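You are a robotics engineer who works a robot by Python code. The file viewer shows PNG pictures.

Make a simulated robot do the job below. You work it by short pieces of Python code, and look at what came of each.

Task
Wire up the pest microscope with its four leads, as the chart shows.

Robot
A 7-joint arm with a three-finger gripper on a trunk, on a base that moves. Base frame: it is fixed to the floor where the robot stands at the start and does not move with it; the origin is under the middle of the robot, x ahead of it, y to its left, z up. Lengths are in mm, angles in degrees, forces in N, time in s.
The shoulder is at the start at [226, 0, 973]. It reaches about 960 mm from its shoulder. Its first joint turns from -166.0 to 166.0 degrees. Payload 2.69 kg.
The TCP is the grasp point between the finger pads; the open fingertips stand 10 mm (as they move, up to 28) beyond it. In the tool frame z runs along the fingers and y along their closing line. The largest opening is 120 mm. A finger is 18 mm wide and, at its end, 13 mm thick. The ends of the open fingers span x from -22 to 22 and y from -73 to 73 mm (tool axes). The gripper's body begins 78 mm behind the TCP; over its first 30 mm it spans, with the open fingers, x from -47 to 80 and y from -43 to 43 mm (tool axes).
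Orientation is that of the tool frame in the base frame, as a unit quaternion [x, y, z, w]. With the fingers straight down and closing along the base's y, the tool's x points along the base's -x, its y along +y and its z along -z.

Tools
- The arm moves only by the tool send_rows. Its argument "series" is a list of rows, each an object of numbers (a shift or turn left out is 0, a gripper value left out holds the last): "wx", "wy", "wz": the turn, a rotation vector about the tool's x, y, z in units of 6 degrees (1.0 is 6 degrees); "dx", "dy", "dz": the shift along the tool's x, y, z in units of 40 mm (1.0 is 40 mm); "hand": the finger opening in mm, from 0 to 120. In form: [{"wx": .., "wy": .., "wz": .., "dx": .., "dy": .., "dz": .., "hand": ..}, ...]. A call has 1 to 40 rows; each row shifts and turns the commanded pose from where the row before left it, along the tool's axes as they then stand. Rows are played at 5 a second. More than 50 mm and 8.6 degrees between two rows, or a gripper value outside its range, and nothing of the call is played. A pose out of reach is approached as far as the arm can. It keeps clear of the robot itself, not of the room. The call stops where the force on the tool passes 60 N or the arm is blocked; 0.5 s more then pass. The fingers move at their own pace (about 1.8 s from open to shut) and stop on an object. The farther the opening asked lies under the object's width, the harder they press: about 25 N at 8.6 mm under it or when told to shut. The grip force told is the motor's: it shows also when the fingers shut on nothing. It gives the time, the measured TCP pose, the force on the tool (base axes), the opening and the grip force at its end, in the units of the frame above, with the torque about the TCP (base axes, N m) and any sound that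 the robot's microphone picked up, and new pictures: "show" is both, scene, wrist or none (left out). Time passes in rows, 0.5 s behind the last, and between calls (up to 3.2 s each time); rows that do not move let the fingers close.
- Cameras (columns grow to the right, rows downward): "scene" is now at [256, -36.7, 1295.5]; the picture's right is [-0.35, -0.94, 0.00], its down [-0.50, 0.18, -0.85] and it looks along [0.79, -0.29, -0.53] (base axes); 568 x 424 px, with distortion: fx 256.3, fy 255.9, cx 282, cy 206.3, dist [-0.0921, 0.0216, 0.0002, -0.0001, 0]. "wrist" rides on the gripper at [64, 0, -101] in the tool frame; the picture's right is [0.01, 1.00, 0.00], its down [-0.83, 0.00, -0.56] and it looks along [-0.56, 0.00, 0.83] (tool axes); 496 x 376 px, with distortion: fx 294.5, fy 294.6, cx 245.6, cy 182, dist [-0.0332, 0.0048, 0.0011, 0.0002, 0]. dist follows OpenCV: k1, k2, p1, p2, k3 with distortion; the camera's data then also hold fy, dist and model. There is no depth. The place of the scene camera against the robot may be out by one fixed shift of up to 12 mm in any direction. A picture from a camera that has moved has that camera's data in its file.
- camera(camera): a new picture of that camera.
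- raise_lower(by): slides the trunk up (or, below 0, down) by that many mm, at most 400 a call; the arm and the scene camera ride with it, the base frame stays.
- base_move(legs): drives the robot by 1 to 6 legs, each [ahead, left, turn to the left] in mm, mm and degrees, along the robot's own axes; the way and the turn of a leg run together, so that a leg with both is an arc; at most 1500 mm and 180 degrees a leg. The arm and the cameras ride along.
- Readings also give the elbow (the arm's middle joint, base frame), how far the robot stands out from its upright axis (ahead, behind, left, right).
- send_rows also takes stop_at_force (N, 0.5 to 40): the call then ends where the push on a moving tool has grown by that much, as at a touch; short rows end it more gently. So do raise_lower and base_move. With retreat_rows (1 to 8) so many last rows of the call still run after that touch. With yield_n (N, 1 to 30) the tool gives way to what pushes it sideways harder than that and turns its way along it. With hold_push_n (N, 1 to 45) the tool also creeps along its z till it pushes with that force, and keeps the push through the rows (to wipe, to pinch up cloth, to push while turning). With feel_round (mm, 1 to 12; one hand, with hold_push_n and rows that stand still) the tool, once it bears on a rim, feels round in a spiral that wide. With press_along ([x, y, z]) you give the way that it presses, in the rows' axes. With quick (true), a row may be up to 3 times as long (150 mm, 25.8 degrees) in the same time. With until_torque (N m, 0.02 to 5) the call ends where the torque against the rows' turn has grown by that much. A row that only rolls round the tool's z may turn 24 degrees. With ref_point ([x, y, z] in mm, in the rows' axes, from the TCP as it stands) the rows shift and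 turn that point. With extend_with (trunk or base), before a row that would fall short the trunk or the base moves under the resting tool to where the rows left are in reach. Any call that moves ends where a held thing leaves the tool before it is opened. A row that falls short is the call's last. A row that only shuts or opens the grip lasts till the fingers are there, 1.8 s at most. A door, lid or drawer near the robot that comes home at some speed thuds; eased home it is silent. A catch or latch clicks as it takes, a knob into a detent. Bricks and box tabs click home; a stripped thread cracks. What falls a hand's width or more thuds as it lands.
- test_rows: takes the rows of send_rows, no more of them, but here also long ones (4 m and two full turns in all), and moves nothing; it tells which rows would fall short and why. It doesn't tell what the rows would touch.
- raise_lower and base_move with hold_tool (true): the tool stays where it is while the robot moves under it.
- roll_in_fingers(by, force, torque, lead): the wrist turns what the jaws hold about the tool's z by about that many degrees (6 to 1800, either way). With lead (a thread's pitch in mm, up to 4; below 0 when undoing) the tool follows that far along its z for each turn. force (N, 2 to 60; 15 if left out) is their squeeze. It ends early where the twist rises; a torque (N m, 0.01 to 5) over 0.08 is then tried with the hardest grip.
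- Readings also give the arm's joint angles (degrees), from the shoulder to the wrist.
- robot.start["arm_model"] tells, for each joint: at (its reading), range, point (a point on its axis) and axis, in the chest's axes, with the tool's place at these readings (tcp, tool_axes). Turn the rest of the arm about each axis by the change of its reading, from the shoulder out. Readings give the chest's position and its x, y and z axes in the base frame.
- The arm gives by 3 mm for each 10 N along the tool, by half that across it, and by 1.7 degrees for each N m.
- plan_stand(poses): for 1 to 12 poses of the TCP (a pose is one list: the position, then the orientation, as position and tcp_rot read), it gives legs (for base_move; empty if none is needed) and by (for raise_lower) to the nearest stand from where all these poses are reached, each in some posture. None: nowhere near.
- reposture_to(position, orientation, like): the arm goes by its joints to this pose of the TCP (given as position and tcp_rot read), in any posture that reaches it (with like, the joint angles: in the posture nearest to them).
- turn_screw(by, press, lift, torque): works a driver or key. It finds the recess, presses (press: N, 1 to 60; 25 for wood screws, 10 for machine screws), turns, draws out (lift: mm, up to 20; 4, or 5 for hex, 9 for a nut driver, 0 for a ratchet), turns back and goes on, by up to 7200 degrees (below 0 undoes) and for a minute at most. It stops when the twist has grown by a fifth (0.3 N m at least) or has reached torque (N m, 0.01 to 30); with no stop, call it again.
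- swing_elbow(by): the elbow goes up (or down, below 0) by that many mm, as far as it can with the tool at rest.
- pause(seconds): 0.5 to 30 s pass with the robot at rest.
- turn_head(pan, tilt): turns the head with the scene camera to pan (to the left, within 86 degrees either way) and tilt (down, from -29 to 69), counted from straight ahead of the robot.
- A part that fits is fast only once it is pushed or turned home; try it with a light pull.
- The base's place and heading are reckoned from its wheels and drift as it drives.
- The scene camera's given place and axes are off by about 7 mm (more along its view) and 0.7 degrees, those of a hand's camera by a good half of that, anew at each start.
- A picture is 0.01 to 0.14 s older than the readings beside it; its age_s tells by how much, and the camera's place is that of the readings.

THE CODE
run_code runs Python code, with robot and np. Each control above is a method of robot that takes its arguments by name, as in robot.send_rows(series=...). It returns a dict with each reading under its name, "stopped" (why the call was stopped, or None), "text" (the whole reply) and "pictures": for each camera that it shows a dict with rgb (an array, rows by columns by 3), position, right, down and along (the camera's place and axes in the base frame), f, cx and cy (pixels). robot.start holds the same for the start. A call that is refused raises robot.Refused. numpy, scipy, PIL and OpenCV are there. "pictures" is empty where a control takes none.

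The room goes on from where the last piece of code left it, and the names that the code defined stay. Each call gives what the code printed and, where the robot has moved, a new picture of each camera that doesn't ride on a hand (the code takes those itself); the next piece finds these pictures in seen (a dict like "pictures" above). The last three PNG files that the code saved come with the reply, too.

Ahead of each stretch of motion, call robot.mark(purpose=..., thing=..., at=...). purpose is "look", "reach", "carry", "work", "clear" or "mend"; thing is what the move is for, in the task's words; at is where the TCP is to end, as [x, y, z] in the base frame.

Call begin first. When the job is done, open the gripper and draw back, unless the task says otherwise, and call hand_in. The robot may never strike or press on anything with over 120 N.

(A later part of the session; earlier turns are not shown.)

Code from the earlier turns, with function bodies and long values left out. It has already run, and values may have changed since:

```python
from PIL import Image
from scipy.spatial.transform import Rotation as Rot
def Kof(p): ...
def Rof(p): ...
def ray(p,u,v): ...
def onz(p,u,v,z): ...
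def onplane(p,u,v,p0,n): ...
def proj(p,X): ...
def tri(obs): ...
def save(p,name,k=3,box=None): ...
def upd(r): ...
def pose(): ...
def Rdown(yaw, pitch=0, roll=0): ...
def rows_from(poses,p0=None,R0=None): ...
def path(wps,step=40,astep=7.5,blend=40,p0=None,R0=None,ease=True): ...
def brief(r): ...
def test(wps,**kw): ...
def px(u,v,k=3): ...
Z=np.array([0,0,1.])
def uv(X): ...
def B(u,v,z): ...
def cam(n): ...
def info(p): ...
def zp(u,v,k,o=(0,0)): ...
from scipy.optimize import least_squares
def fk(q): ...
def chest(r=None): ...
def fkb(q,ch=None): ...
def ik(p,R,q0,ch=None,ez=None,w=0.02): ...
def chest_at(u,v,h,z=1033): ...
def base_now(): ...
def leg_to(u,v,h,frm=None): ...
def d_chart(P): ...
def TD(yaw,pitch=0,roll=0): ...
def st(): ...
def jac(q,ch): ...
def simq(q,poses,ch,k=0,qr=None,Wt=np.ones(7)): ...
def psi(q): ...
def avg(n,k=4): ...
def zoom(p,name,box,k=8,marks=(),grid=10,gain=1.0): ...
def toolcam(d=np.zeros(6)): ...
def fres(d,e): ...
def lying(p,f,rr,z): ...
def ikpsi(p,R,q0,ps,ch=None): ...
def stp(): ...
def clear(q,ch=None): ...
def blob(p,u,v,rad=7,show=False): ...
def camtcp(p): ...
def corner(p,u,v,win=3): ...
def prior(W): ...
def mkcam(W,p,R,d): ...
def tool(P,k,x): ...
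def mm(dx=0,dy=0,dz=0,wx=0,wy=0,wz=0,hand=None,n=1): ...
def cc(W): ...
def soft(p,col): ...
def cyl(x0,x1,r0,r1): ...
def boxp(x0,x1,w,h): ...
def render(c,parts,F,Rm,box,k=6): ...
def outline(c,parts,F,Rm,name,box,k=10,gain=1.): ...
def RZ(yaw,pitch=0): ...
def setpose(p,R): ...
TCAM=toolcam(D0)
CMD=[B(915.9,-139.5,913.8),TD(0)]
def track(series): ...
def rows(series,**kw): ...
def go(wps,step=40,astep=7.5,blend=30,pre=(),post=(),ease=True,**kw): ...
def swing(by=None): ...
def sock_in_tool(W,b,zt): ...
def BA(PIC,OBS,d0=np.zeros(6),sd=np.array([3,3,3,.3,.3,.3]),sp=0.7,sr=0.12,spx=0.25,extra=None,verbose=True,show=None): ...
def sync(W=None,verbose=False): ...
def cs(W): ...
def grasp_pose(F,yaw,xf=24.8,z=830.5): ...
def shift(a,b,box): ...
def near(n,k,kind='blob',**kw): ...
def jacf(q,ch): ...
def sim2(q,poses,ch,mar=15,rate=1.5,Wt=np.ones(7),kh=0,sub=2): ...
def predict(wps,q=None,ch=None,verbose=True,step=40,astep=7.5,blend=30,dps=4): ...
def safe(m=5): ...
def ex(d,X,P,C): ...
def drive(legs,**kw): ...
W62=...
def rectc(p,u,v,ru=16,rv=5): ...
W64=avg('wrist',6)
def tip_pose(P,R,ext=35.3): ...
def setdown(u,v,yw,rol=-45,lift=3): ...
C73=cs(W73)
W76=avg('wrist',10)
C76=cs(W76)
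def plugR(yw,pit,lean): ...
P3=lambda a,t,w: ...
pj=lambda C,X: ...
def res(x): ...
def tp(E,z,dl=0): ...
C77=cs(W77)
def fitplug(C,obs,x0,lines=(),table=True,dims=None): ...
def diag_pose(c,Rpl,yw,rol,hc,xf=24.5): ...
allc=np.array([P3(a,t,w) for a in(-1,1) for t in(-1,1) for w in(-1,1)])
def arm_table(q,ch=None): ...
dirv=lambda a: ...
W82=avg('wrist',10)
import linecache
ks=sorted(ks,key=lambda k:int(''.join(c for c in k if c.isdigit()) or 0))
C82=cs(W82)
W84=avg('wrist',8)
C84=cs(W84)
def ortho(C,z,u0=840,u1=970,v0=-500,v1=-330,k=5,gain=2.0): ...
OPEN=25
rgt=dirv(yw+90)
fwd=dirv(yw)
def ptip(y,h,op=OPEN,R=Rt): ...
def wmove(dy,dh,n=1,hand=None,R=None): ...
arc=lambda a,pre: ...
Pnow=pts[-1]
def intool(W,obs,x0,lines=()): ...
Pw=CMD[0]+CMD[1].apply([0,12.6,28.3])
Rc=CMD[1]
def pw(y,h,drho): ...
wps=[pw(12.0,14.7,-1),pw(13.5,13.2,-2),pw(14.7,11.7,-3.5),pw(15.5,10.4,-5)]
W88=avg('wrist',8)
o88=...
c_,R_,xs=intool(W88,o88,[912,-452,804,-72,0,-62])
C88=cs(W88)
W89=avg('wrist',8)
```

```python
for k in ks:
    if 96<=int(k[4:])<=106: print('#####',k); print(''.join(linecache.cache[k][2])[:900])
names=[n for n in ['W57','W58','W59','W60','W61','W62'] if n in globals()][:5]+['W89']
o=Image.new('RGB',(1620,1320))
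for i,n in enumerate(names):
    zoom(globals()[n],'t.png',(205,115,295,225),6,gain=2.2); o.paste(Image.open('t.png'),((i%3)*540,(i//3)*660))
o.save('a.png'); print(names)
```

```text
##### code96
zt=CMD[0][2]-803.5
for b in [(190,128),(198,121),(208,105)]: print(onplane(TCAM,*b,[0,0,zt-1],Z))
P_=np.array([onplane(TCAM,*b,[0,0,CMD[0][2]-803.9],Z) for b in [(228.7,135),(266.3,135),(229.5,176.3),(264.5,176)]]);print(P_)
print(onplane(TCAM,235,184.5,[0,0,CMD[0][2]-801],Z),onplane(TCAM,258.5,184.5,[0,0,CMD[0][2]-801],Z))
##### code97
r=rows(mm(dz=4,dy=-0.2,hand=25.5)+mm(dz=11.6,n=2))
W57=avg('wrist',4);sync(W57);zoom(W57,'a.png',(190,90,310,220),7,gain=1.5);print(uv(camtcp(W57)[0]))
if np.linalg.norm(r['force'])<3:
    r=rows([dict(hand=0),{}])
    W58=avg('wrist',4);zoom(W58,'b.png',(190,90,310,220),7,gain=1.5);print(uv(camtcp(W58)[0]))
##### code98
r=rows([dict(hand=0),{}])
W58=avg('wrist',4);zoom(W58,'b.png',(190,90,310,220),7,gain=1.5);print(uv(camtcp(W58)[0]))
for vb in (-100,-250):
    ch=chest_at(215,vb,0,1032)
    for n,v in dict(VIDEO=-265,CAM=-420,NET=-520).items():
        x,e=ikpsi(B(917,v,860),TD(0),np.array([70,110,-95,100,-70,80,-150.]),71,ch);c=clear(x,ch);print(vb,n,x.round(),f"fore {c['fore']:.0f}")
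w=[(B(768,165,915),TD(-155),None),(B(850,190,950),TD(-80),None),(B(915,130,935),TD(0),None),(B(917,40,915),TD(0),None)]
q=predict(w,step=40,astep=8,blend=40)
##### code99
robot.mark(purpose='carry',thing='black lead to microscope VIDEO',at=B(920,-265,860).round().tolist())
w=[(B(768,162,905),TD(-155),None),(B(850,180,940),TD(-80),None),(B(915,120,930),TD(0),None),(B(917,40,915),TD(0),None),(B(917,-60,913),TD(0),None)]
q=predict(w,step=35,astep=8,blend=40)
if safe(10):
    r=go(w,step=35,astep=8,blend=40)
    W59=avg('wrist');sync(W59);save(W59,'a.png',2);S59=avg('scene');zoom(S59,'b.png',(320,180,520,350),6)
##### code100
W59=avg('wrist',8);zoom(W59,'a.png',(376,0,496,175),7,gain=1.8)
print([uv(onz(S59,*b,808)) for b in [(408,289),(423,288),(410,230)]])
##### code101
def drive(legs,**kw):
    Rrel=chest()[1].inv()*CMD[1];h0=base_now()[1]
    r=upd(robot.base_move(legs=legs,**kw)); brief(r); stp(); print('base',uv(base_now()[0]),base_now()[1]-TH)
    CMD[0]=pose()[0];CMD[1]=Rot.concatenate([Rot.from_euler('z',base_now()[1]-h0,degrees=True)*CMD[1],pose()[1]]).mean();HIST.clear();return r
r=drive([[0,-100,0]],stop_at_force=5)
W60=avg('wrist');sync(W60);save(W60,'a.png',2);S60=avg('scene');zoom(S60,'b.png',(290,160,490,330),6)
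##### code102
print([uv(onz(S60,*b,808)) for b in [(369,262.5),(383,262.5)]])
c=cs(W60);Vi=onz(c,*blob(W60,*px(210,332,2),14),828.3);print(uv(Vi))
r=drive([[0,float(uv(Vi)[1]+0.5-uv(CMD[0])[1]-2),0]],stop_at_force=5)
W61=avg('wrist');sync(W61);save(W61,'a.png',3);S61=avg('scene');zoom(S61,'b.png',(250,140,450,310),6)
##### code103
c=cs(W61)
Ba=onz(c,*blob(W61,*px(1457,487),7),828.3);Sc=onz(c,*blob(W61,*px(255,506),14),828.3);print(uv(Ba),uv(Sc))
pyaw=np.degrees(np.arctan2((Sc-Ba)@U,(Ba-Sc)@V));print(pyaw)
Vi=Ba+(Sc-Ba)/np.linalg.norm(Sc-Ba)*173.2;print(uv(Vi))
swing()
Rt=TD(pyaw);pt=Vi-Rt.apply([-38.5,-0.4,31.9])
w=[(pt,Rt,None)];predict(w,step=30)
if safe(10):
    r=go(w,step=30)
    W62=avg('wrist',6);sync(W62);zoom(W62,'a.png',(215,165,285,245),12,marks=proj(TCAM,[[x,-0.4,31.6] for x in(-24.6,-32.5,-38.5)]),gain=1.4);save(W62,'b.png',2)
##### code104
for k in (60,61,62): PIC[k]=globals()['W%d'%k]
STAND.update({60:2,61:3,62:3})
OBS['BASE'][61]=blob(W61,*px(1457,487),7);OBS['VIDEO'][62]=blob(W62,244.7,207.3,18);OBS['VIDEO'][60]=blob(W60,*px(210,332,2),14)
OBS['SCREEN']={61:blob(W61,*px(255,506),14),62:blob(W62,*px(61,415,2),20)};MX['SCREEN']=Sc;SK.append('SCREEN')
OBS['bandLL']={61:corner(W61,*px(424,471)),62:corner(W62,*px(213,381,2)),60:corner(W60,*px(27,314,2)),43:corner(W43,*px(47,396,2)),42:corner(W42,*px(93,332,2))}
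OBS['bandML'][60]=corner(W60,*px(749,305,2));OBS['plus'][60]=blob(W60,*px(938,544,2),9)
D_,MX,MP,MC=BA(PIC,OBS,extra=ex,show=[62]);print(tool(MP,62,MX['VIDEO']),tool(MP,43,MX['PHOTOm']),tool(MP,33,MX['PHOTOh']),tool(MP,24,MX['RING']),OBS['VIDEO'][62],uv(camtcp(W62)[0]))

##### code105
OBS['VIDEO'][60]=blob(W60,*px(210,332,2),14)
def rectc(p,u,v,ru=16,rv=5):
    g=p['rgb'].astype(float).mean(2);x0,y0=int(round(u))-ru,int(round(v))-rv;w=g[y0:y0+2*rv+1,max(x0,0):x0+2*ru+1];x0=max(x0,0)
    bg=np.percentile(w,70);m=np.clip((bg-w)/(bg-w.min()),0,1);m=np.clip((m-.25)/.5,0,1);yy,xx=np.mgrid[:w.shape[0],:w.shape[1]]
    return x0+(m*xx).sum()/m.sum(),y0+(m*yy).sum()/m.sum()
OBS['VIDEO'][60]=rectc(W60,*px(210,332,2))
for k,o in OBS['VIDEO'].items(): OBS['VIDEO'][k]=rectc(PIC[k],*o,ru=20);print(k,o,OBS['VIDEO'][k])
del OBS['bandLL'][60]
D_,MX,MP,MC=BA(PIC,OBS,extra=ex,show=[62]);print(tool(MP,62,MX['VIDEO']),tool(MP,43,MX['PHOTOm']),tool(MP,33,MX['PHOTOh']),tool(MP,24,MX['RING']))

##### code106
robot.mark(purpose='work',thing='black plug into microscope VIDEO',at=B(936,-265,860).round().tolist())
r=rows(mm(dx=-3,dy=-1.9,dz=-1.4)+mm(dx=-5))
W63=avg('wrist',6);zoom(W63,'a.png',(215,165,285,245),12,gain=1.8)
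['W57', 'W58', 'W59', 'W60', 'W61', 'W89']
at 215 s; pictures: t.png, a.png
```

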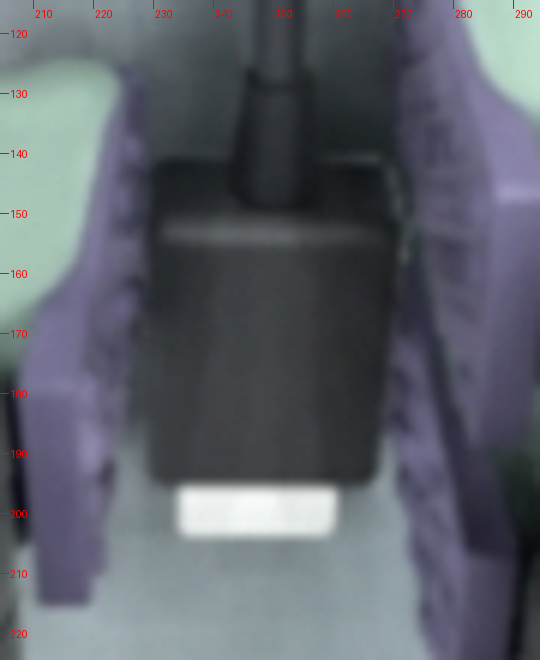

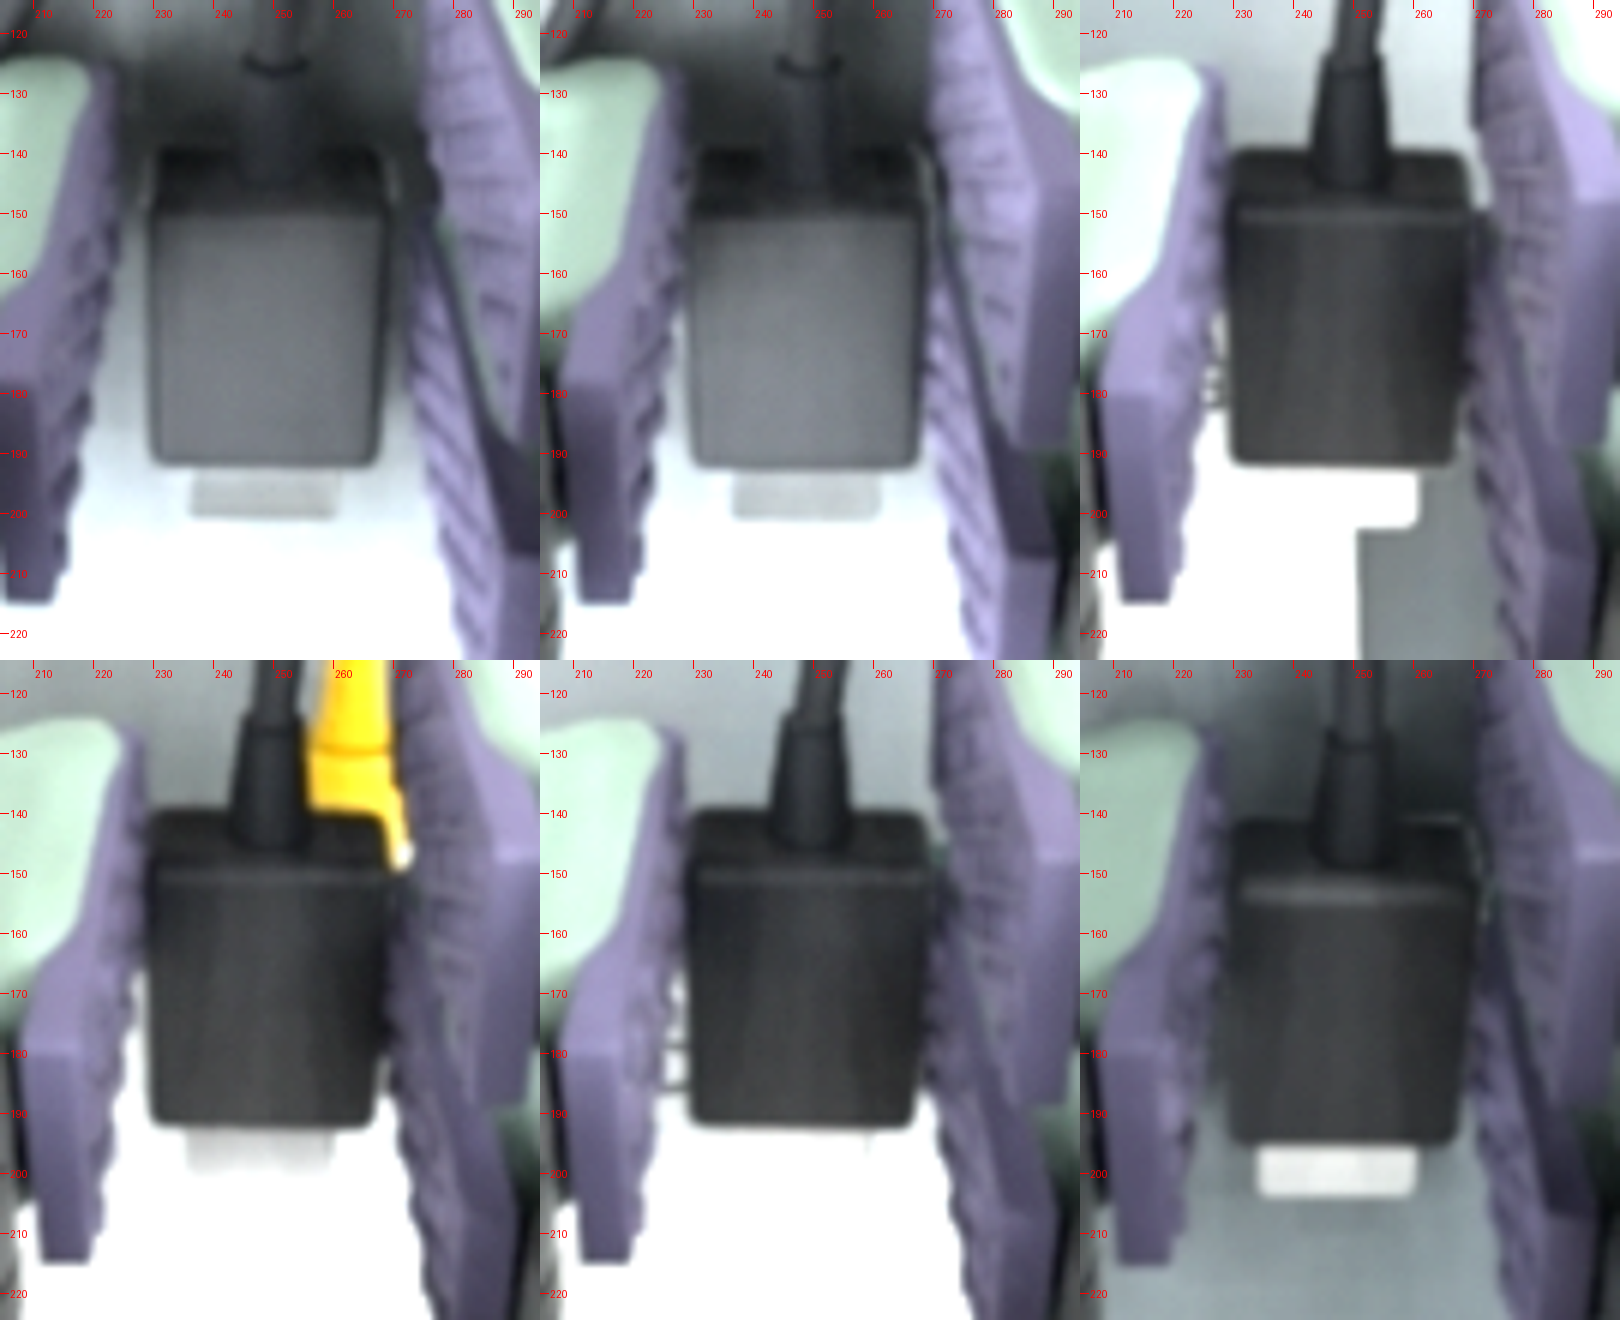

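```python
sync(W89)
CAMs=tri([(C73,353,51.5),(C77,452.3,236.6)])[0]
NETs=tri([(C76,*rectc(W76,237,278.7,9,9)),(C82,*rectc(W82,277.5,275,9,9)),(C84,*rectc(W84,258,273,9,10)),(C73,337,153)]);print('NET',uv(NETs[0]),np.round(NETs[1],1))
Rt=TD(2.2); pt=CAMs-Rt.apply([-34.3-8,-1.1,32])
wps=[(CMD[0]+[0,0,14],TD(-58,0,12),0),(pt+Rt.apply([6,0,0]),TD(-8),0),(pt,Rt,0)]
q=predict(wps,blend=6); assert safe(10)
robot.mark(purpose='carry',thing='black lead to link unit CAMERA',at=[float(x) for x in pt])
r=go(wps,blend=6,step=20)
W90=avg('wrist',10); sync(W90); S90=avg('scene',10)
zoom(W90,'a.png',(210,120,290,245),9,gain=1.6); save(W90,'b.png',2); zoom(S90,'c.png',(262,140,322,195),18,gain=1.6,grid=5)
```

```text
sync [-0.16  0.18 -0.27] [ 0.08 -0.01  0.02] -> [ 897.45 -446.34  834.6 ]
NET [ 971.26 -525.23  824.37] [0.2 0.3 0.2 0.1]
end [  64.  104.  -91.  104.  -77.   86. -143.] psi 78 min {'up': 221, 'fore': 61, 'wr': 43, 'cam': 49, 'lim': 19, 'err': 0, 'worst': 61}
stopped: None | clock: 217.1 | position: [775.4, -680.0, 858.9] | tcp_rot: [0.112, 0.994, 0.0, 0.0] | force: [0.0, 0.3, 0.2] | moment: [-0.04, 0.0, 0.0] | grip_width: 21.0 | gripper_force: 25.0 | joint angles: [63.4, 103.6, -91.1, 103.4, -76.9, 85.8, -142.8] | elbow: [430.4, -799.2, 1114.6]
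  > joints allow a turn about the tool's z of: [320.0, -30.0]
uvz [ 926.42 -453.21  858.9 ] yaw 2.3 pitch 0.0 elbow [ 624.67 -658.6  1114.6 ] {'up': 221, 'fore': 95, 'wr': 82, 'cam': 79} chest z 1029.2
psi 78.6
cmd [ 925.7  -452.63  860.68] diff [ 0.71 -0.58 -1.78] [ 0.   -0.    0.12]
sync [ 0.17 -0.22 -0.35] [0.04 0.   0.05] -> [ 925.87 -452.85  860.33]
at 217 s; pictures: scene, a.png, b.png, c.png
```

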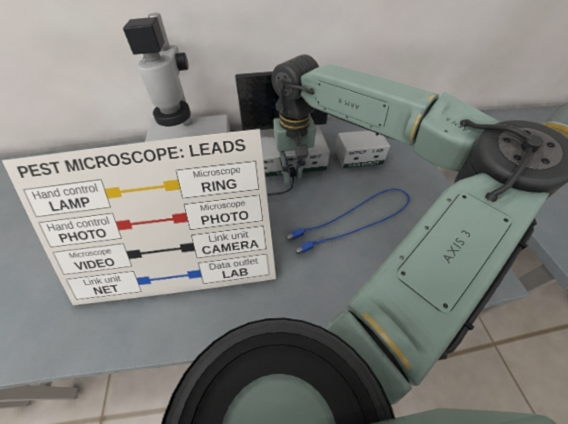

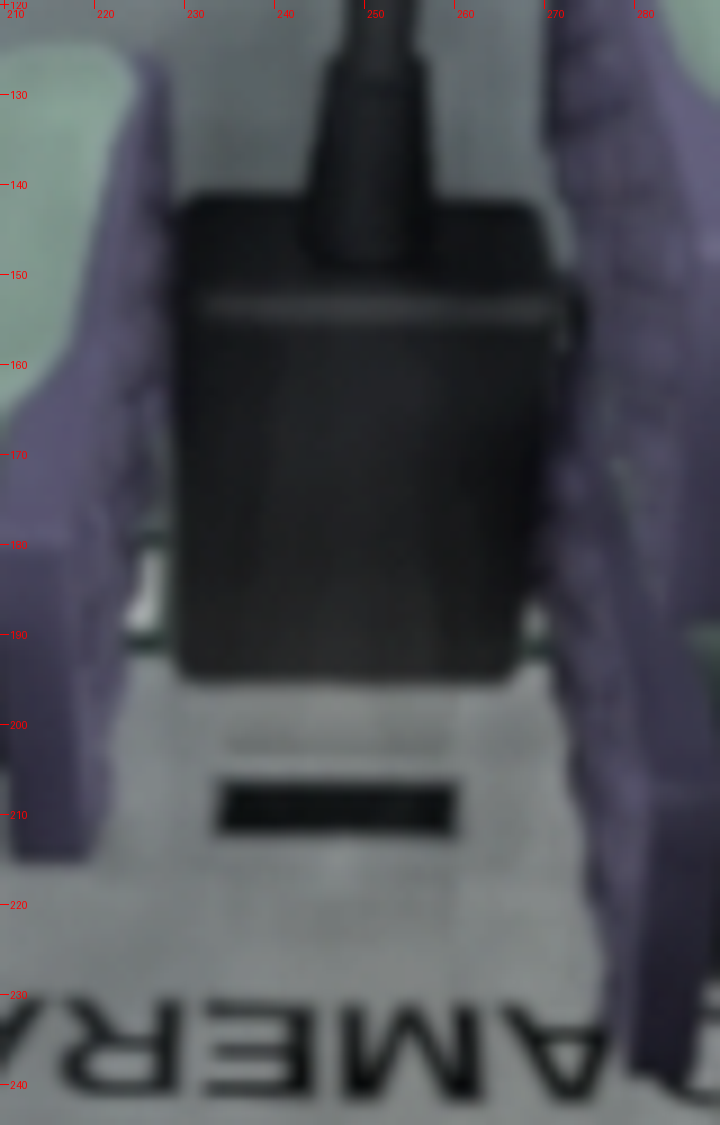

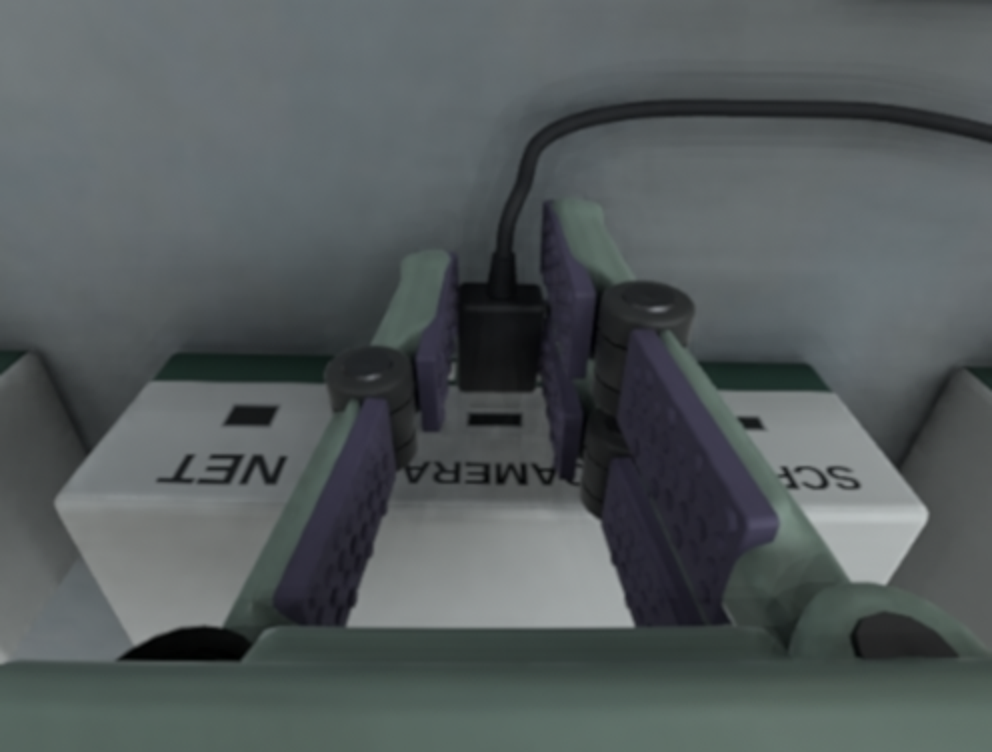

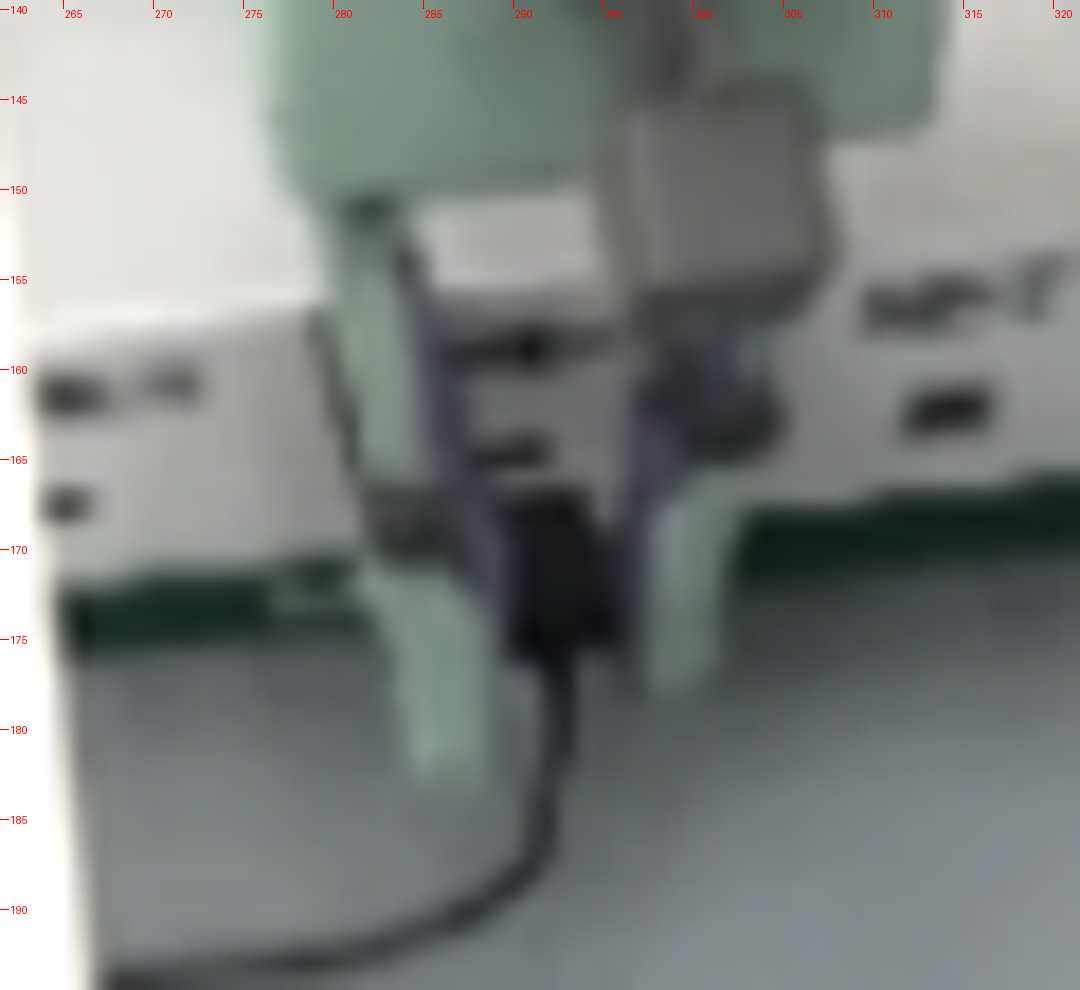

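```python
def edge(W,fixed,a,b,axis):
    g=W['rgb'].astype(float).mean(2)**2.2
    pr=g[fixed[0]:fixed[1]+1,a:b+1].mean(0) if axis==0 else g[a:b+1,fixed[0]:fixed[1]+1].mean(1)
    pr=pr**(1/2.2); lo,hi=pr[0],pr[-1]; f=(pr-lo)/(hi-lo); i=np.argmax(f>0.5); return a+i-1+(0.5-f[i-1])/(f[i]-f[i-1])
for n,W,sv,su,fv,rv in [('62',W62,207,244.7,192,139),('90',W90,209,247,195,141)]:
    su=int(round(su))
    l=edge(W,(sv-1,sv+1),su-18,su-9,0);r_=edge(W,(sv-1,sv+1),su+9,su+18,0)
    t=edge(W,(su-8,su+8),sv-6,sv,1);b=edge(W,(su-8,su+8),sv,sv+7,1)
    print(n,'slot',round(l,2),round(r_,2),'w %.2f c %.2f rows %.2f %.2f'%(r_-l,(l+r_)/2,t,b))
    print('   front row %.2f'%edge(W,(238,256),fv-4,fv+4,1),'rear row %.2f %.2f'%(edge(W,(233,240),rv-4,rv+4,1),edge(W,(259,265),rv-4,rv+4,1)))
    print('   front l/r',[(round(edge(W,(y,y),225,233,0),2),round(edge(W,(y,y),263,269,0),2)) for y in range(fv-6,fv-1)])
    print('   band',[ (round(edge(W,(x-3,x+3),171,184,1),2),round(edge(W,(x-3,x+3),185,197,1),2)) for x in (110,140,380,395)])
o=Image.new('RGB',(1440,1125))
for i,W in enumerate([W62,W90]):
    zoom(W,'t.png',(210,120,290,245),9,gain=1.6); o.paste(Image.open('t.png'),(i*720,0))
o.save('a.png')
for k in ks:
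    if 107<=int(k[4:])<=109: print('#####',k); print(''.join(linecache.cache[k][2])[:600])
C90=cs(W90); print(uv(onz(C90,247,209.3,828.6)),uv(onz(C90,125.5,207.7,828.6)))
print(onplane(TCAM,244.7,207.3,[0,0,33.1],Z),onplane(TCAM,247,209.3,[0,0,31.7],Z))
```

```text
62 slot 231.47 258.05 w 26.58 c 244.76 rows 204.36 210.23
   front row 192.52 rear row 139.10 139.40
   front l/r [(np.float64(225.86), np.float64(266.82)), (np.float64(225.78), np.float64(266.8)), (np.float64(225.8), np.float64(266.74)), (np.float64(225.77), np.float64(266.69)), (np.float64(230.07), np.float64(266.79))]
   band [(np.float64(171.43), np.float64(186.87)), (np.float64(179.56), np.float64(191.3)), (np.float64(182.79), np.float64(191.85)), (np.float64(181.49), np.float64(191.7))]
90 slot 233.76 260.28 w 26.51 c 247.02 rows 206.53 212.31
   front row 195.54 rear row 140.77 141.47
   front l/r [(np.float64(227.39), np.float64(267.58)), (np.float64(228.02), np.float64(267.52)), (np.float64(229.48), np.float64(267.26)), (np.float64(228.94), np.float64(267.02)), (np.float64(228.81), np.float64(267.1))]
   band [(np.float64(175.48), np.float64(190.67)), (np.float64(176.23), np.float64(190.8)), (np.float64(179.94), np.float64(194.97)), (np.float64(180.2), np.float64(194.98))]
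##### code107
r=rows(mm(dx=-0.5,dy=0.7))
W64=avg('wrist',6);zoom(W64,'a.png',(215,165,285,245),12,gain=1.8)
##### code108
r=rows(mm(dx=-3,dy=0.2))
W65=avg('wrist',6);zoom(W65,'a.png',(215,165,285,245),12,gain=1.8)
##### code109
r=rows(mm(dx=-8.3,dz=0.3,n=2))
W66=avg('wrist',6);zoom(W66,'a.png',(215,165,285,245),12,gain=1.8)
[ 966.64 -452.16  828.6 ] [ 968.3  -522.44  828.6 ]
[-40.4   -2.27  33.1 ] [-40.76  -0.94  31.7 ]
at 217 s; pictures: t.png, a.png
```

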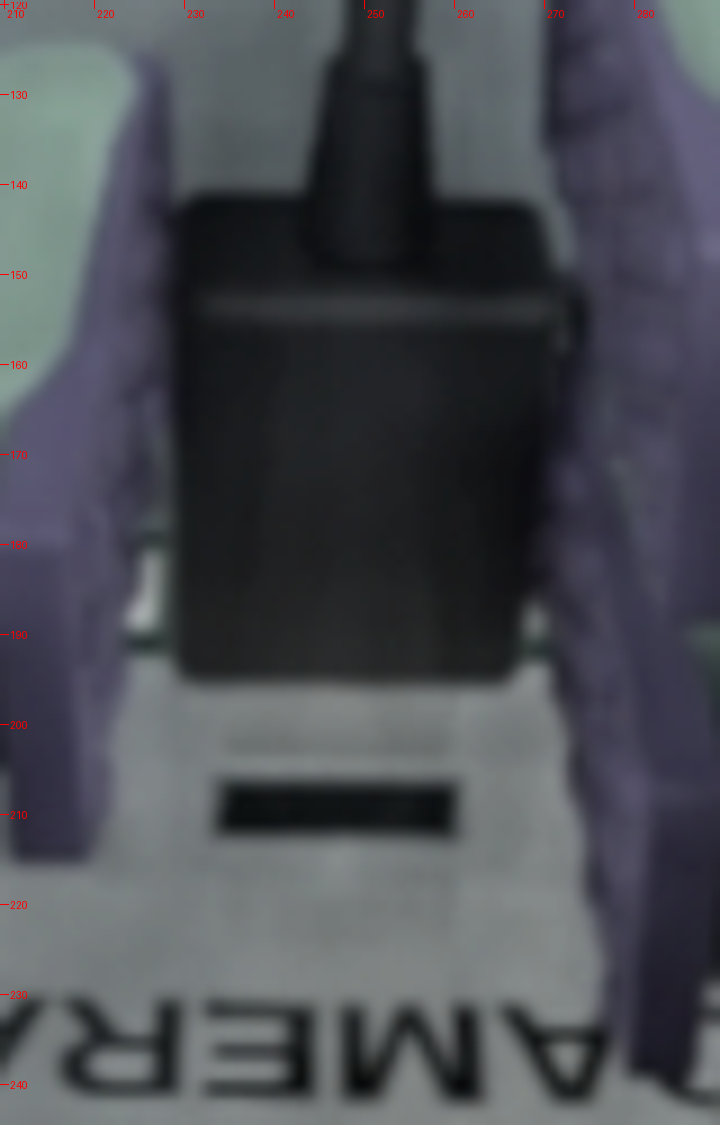

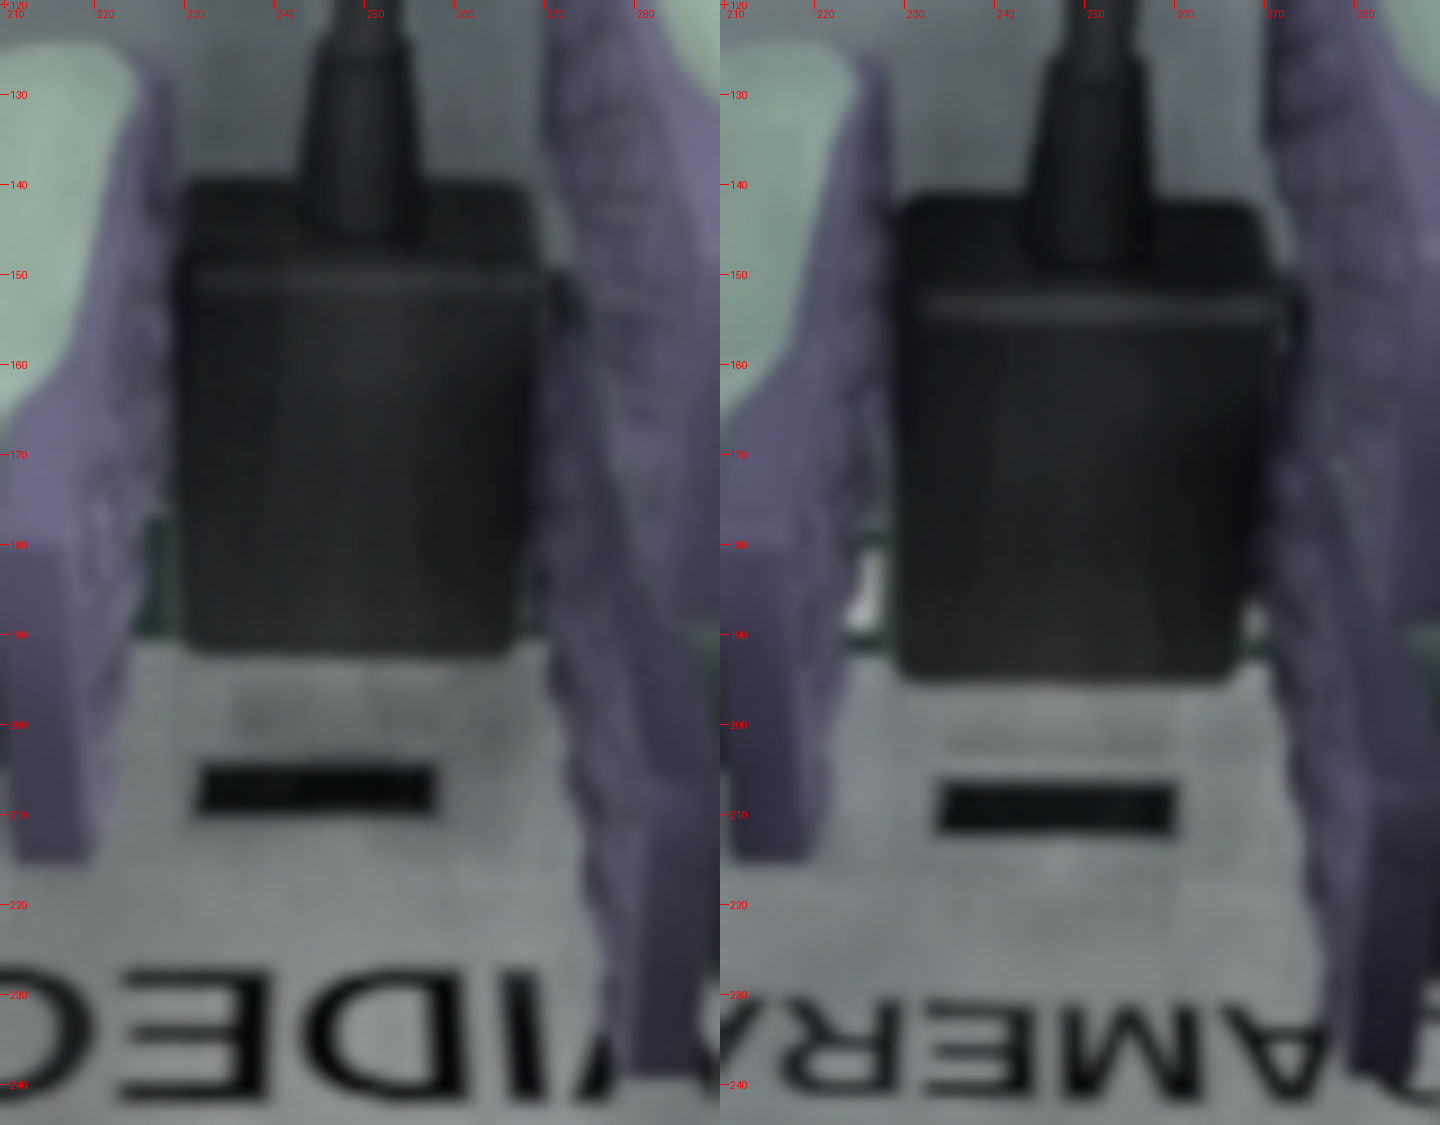

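```python
robot.mark(purpose='work',thing='black plug into link unit CAMERA',at=[float(x) for x in CMD[0]+CMD[1].apply([-15,0,1.6])])
r=rows(mm(dx=-3.5,dz=1.6,dy=0.1)+mm(dx=-5,n=2)+[{},{}])
W91=avg('wrist',8)
o=Image.new('RGB',(1680,960))
for i,W in enumerate([W64,W91]):
    zoom(W,'t.png',(215,165,285,245),12,gain=1.8); o.paste(Image.open('t.png'),(i*840,0))
o.save('t.png')
```

```text
stopped: None | clock: 218.1 | position: [782.1, -681.8, 858.8] | tcp_rot: [0.113, 0.994, 0.0, -0.001] | force: [-1.1, 0.4, 0.4] | moment: [0.0, 0.0, -0.01] | grip_width: 21.0 | gripper_force: 24.4 | joint angles: [62.3, 103.4, -91.5, 101.9, -77.1, 85.9, -143.2] | elbow: [439.3, -796.5, 1112.1]
  > mean force: [-0.9, 0.11, 0.78]
  > joints allow a turn about the tool's z of: [320.0, -30.0]
uvz [ 933.35 -453.19  858.8 ] yaw 2.2 pitch -0.1 elbow [ 632.55 -653.66 1112.1 ] {'up': 218, 'fore': 98, 'wr': 88, 'cam': 84} chest z 1029.2
psi 78.6
cmd [ 934.36 -452.41  858.73] diff [-1.01 -0.78  0.07] [-0.02  0.11 -0.04]
at 218 s; pictures: scene, t.png
```

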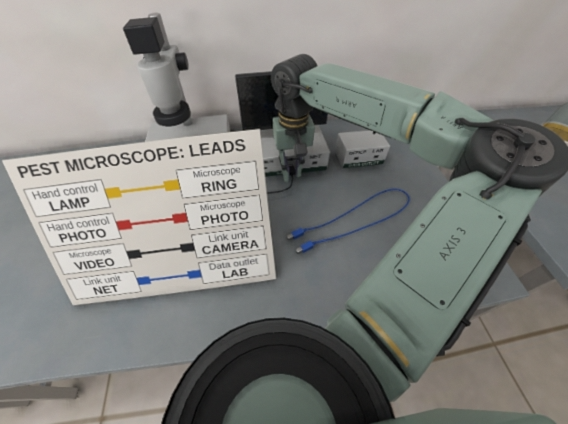

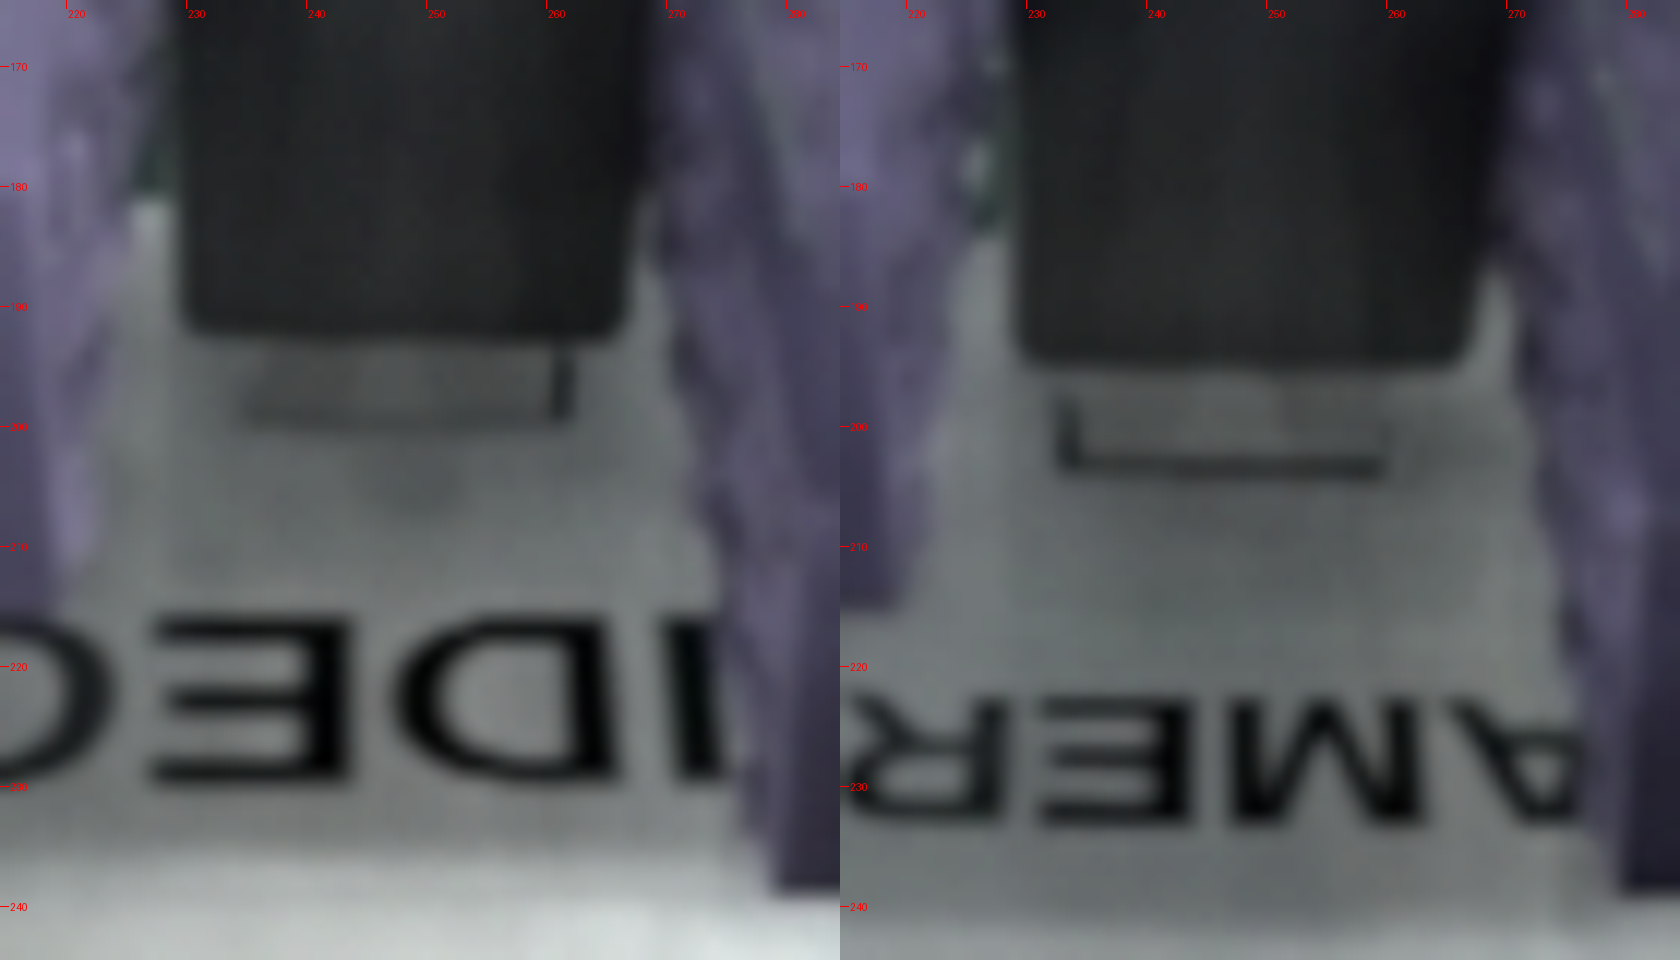

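```python
def relmove(Wa,Wb,Ca,feats):
    X=[];O=[]
    for (u_,v_,z_,hw) in feats:
        sh=np.ravel(shift(Wa,Wb,(int(u_-hw[0]),int(v_-hw[1]),int(u_+hw[0]),int(v_+hw[1]))))[:2]
        X.append(CMDa[1].inv().apply(onz(Ca,u_,v_,z_)-CMDa[0]));O.append(np.array([u_,v_])+sh)
    X=np.array(X);O=np.array(O)
    f=lambda t:np.concatenate([pj(TCAM,x-t)-o for x,o in zip(X,O)])
    s=least_squares(f,np.zeros(3));print(s.x.round(2),s.fun.round(2));return s.x
CMDa=[B(925.87,-452.85,860.33),CMD[1]]
n90=rectc(W90,125.5,207.7,17,8); n91=rectc(W91,122,200,17,8); print(n90,n91)
X=onplane(TCAM,*n90,[0,0,30.3],Z)
for dz in (0.6,1.1,1.6,2.1,2.6,3.1):
    X2=onplane(TCAM,*n91,[0,0,30.3-dz],Z); print(dz,(X-X2).round(2))
l=edge(W91,(199,201),226,233,0); print('slot left',l, 'upper',edge(W91,(240,255),203,209,1))
zoom(W91,'a.png',(20,160,200,260),6,gain=1.5);zoom(W90,'b.png',(20,160,200,260),6,gain=1.5)
```

```text
(np.float64(125.28441088026244), np.float64(207.3367277200656)) (np.float64(121.03739080812957), np.float64(199.2303761906852))
0.6 [-6.25  0.78  0.6 ]
1.1 [-6.63  0.51  1.1 ]
1.6 [-7.    0.25  1.6 ]
2.1 [-7.38 -0.02  2.1 ]
2.6 [-7.76 -0.28  2.6 ]
3.1 [-8.14 -0.55  3.1 ]
slot left 231.5033523027526 upper 204.82647611926203
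at 218 s; pictures: a.png, b.png
```

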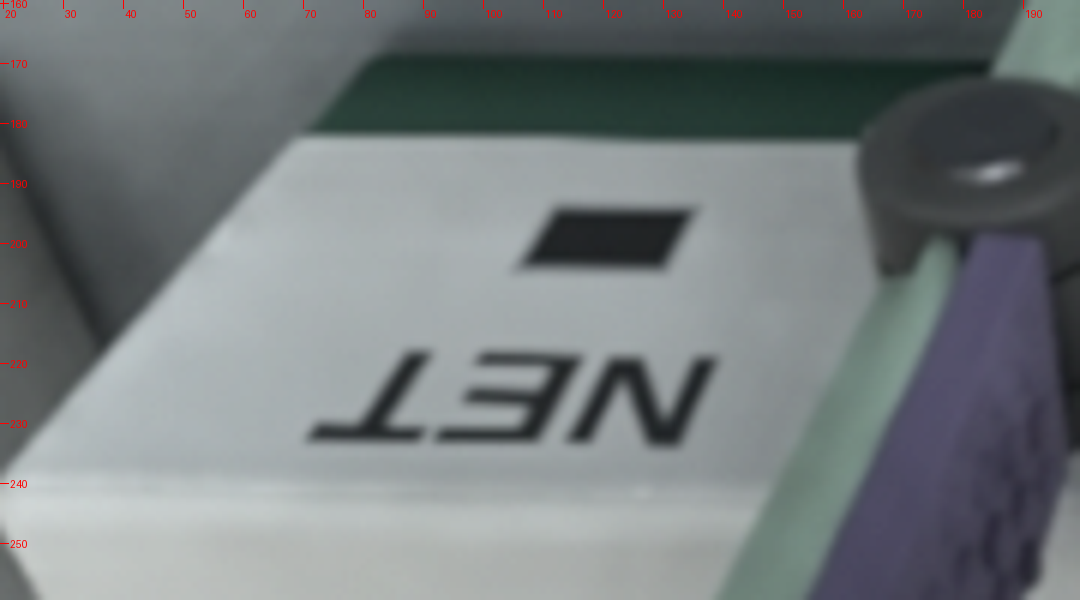

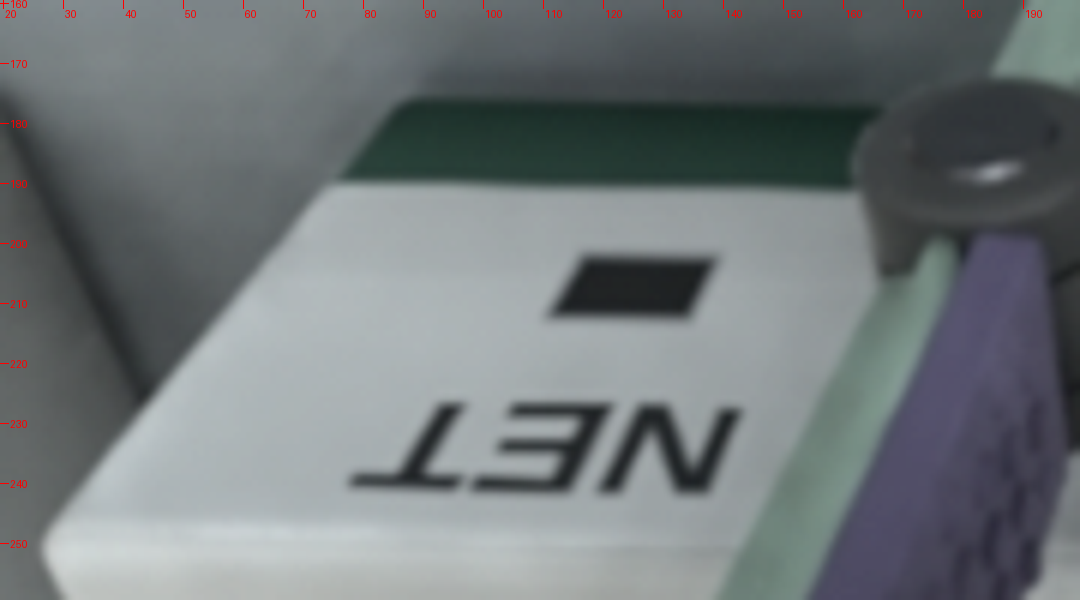

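```python
r=rows(mm(dx=-0.6,dy=-0.5,dz=-0.3)+mm(dx=-2.6)+[{},{}])
W92=avg('wrist',8); zoom(W92,'a.png',(215,165,285,245),12,gain=1.8); print(rectc(W92,119,195,17,8))
```

```text
stopped: None | clock: 219.0 | position: [783.3, -680.9, 858.7] | tcp_rot: [0.113, 0.994, 0.001, -0.002] | force: [-4.0, 2.1, 0.4] | moment: [0.04, 0.09, 0.01] | grip_width: 21.0 | gripper_force: 25.1 | joint angles: [61.9, 103.3, -91.6, 101.2, -76.9, 86.1, -143.5] | elbow: [441.7, -795.1, 1109.8]
  > mean force: [-4.9, 2.32, 0.01]
  > joints allow a turn about the tool's z of: [320.0, -30.0]
uvz [ 934.28 -452.01  858.7 ] yaw 2.2 pitch -0.2 elbow [ 634.5  -651.68 1109.8 ] {'up': 217, 'fore': 100, 'wr': 90, 'cam': 85} chest z 1029.3
psi 78.7
cmd [ 937.58 -452.79  859.03] diff [-3.3   0.78 -0.33] [ 0.1   0.21 -0.04]
(np.float64(120.96390023337223), np.float64(196.43939614935823))
at 219 s; pictures: scene, a.png
```

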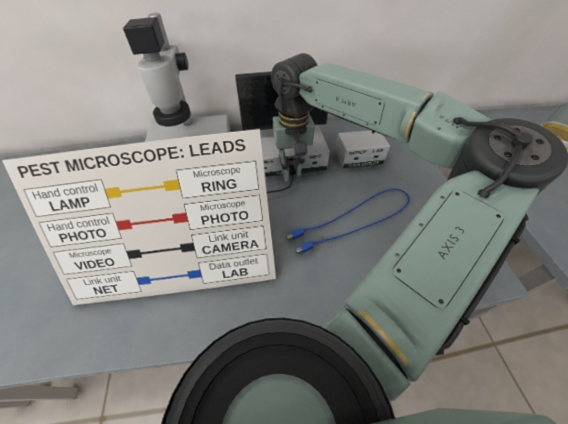

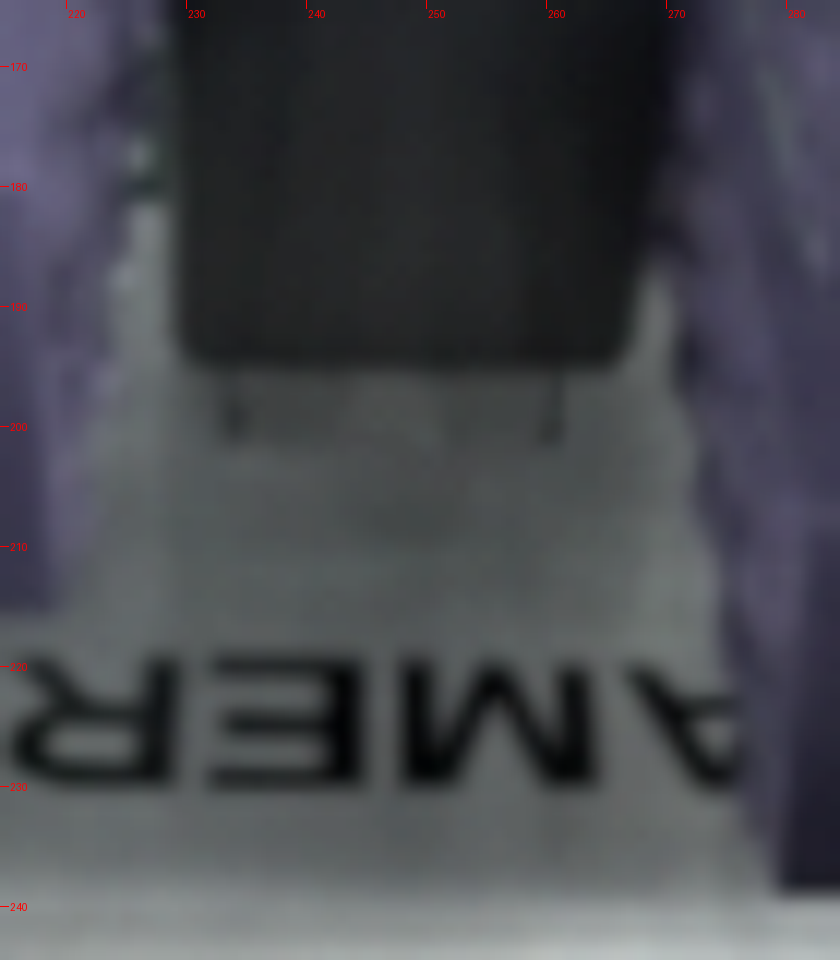

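```python
r=rows(mm(dx=-3.5,dz=0.2,n=2)+[{},{}])
W93=avg('wrist',8); zoom(W93,'a.png',(215,165,285,245),12,gain=1.8); print(rectc(W93,118,192,17,8))
```

```text
stopped: None | clock: 219.9 | position: [785.8, -683.1, 858.5] | tcp_rot: [0.113, 0.994, 0.001, -0.006] | force: [-10.0, 3.3, 1.1] | moment: [0.08, 0.21, 0.02] | grip_width: 21.0 | gripper_force: 25.3 | joint angles: [61.4, 103.3, -91.7, 100.3, -76.7, 86.5, -144.0] | elbow: [445.1, -793.4, 1110.6]
  > mean force: [-9.93, 3.24, 0.46]
  > joints allow a turn about the tool's z of: [320.0, -30.0]
uvz [ 937.27 -453.48  858.5 ] yaw 2.2 pitch -0.7 elbow [ 637.34 -649.15 1110.6 ] {'up': 216, 'fore': 102, 'wr': 93, 'cam': 87} chest z 1029.6
psi 78.6
cmd [ 941.07 -452.65  858.83] diff [-3.81 -0.83 -0.33] [ 0.15  0.67 -0.04]
(np.float64(120.48095417857593), np.float64(193.7617249995506))
at 220 s; pictures: scene, a.png
```

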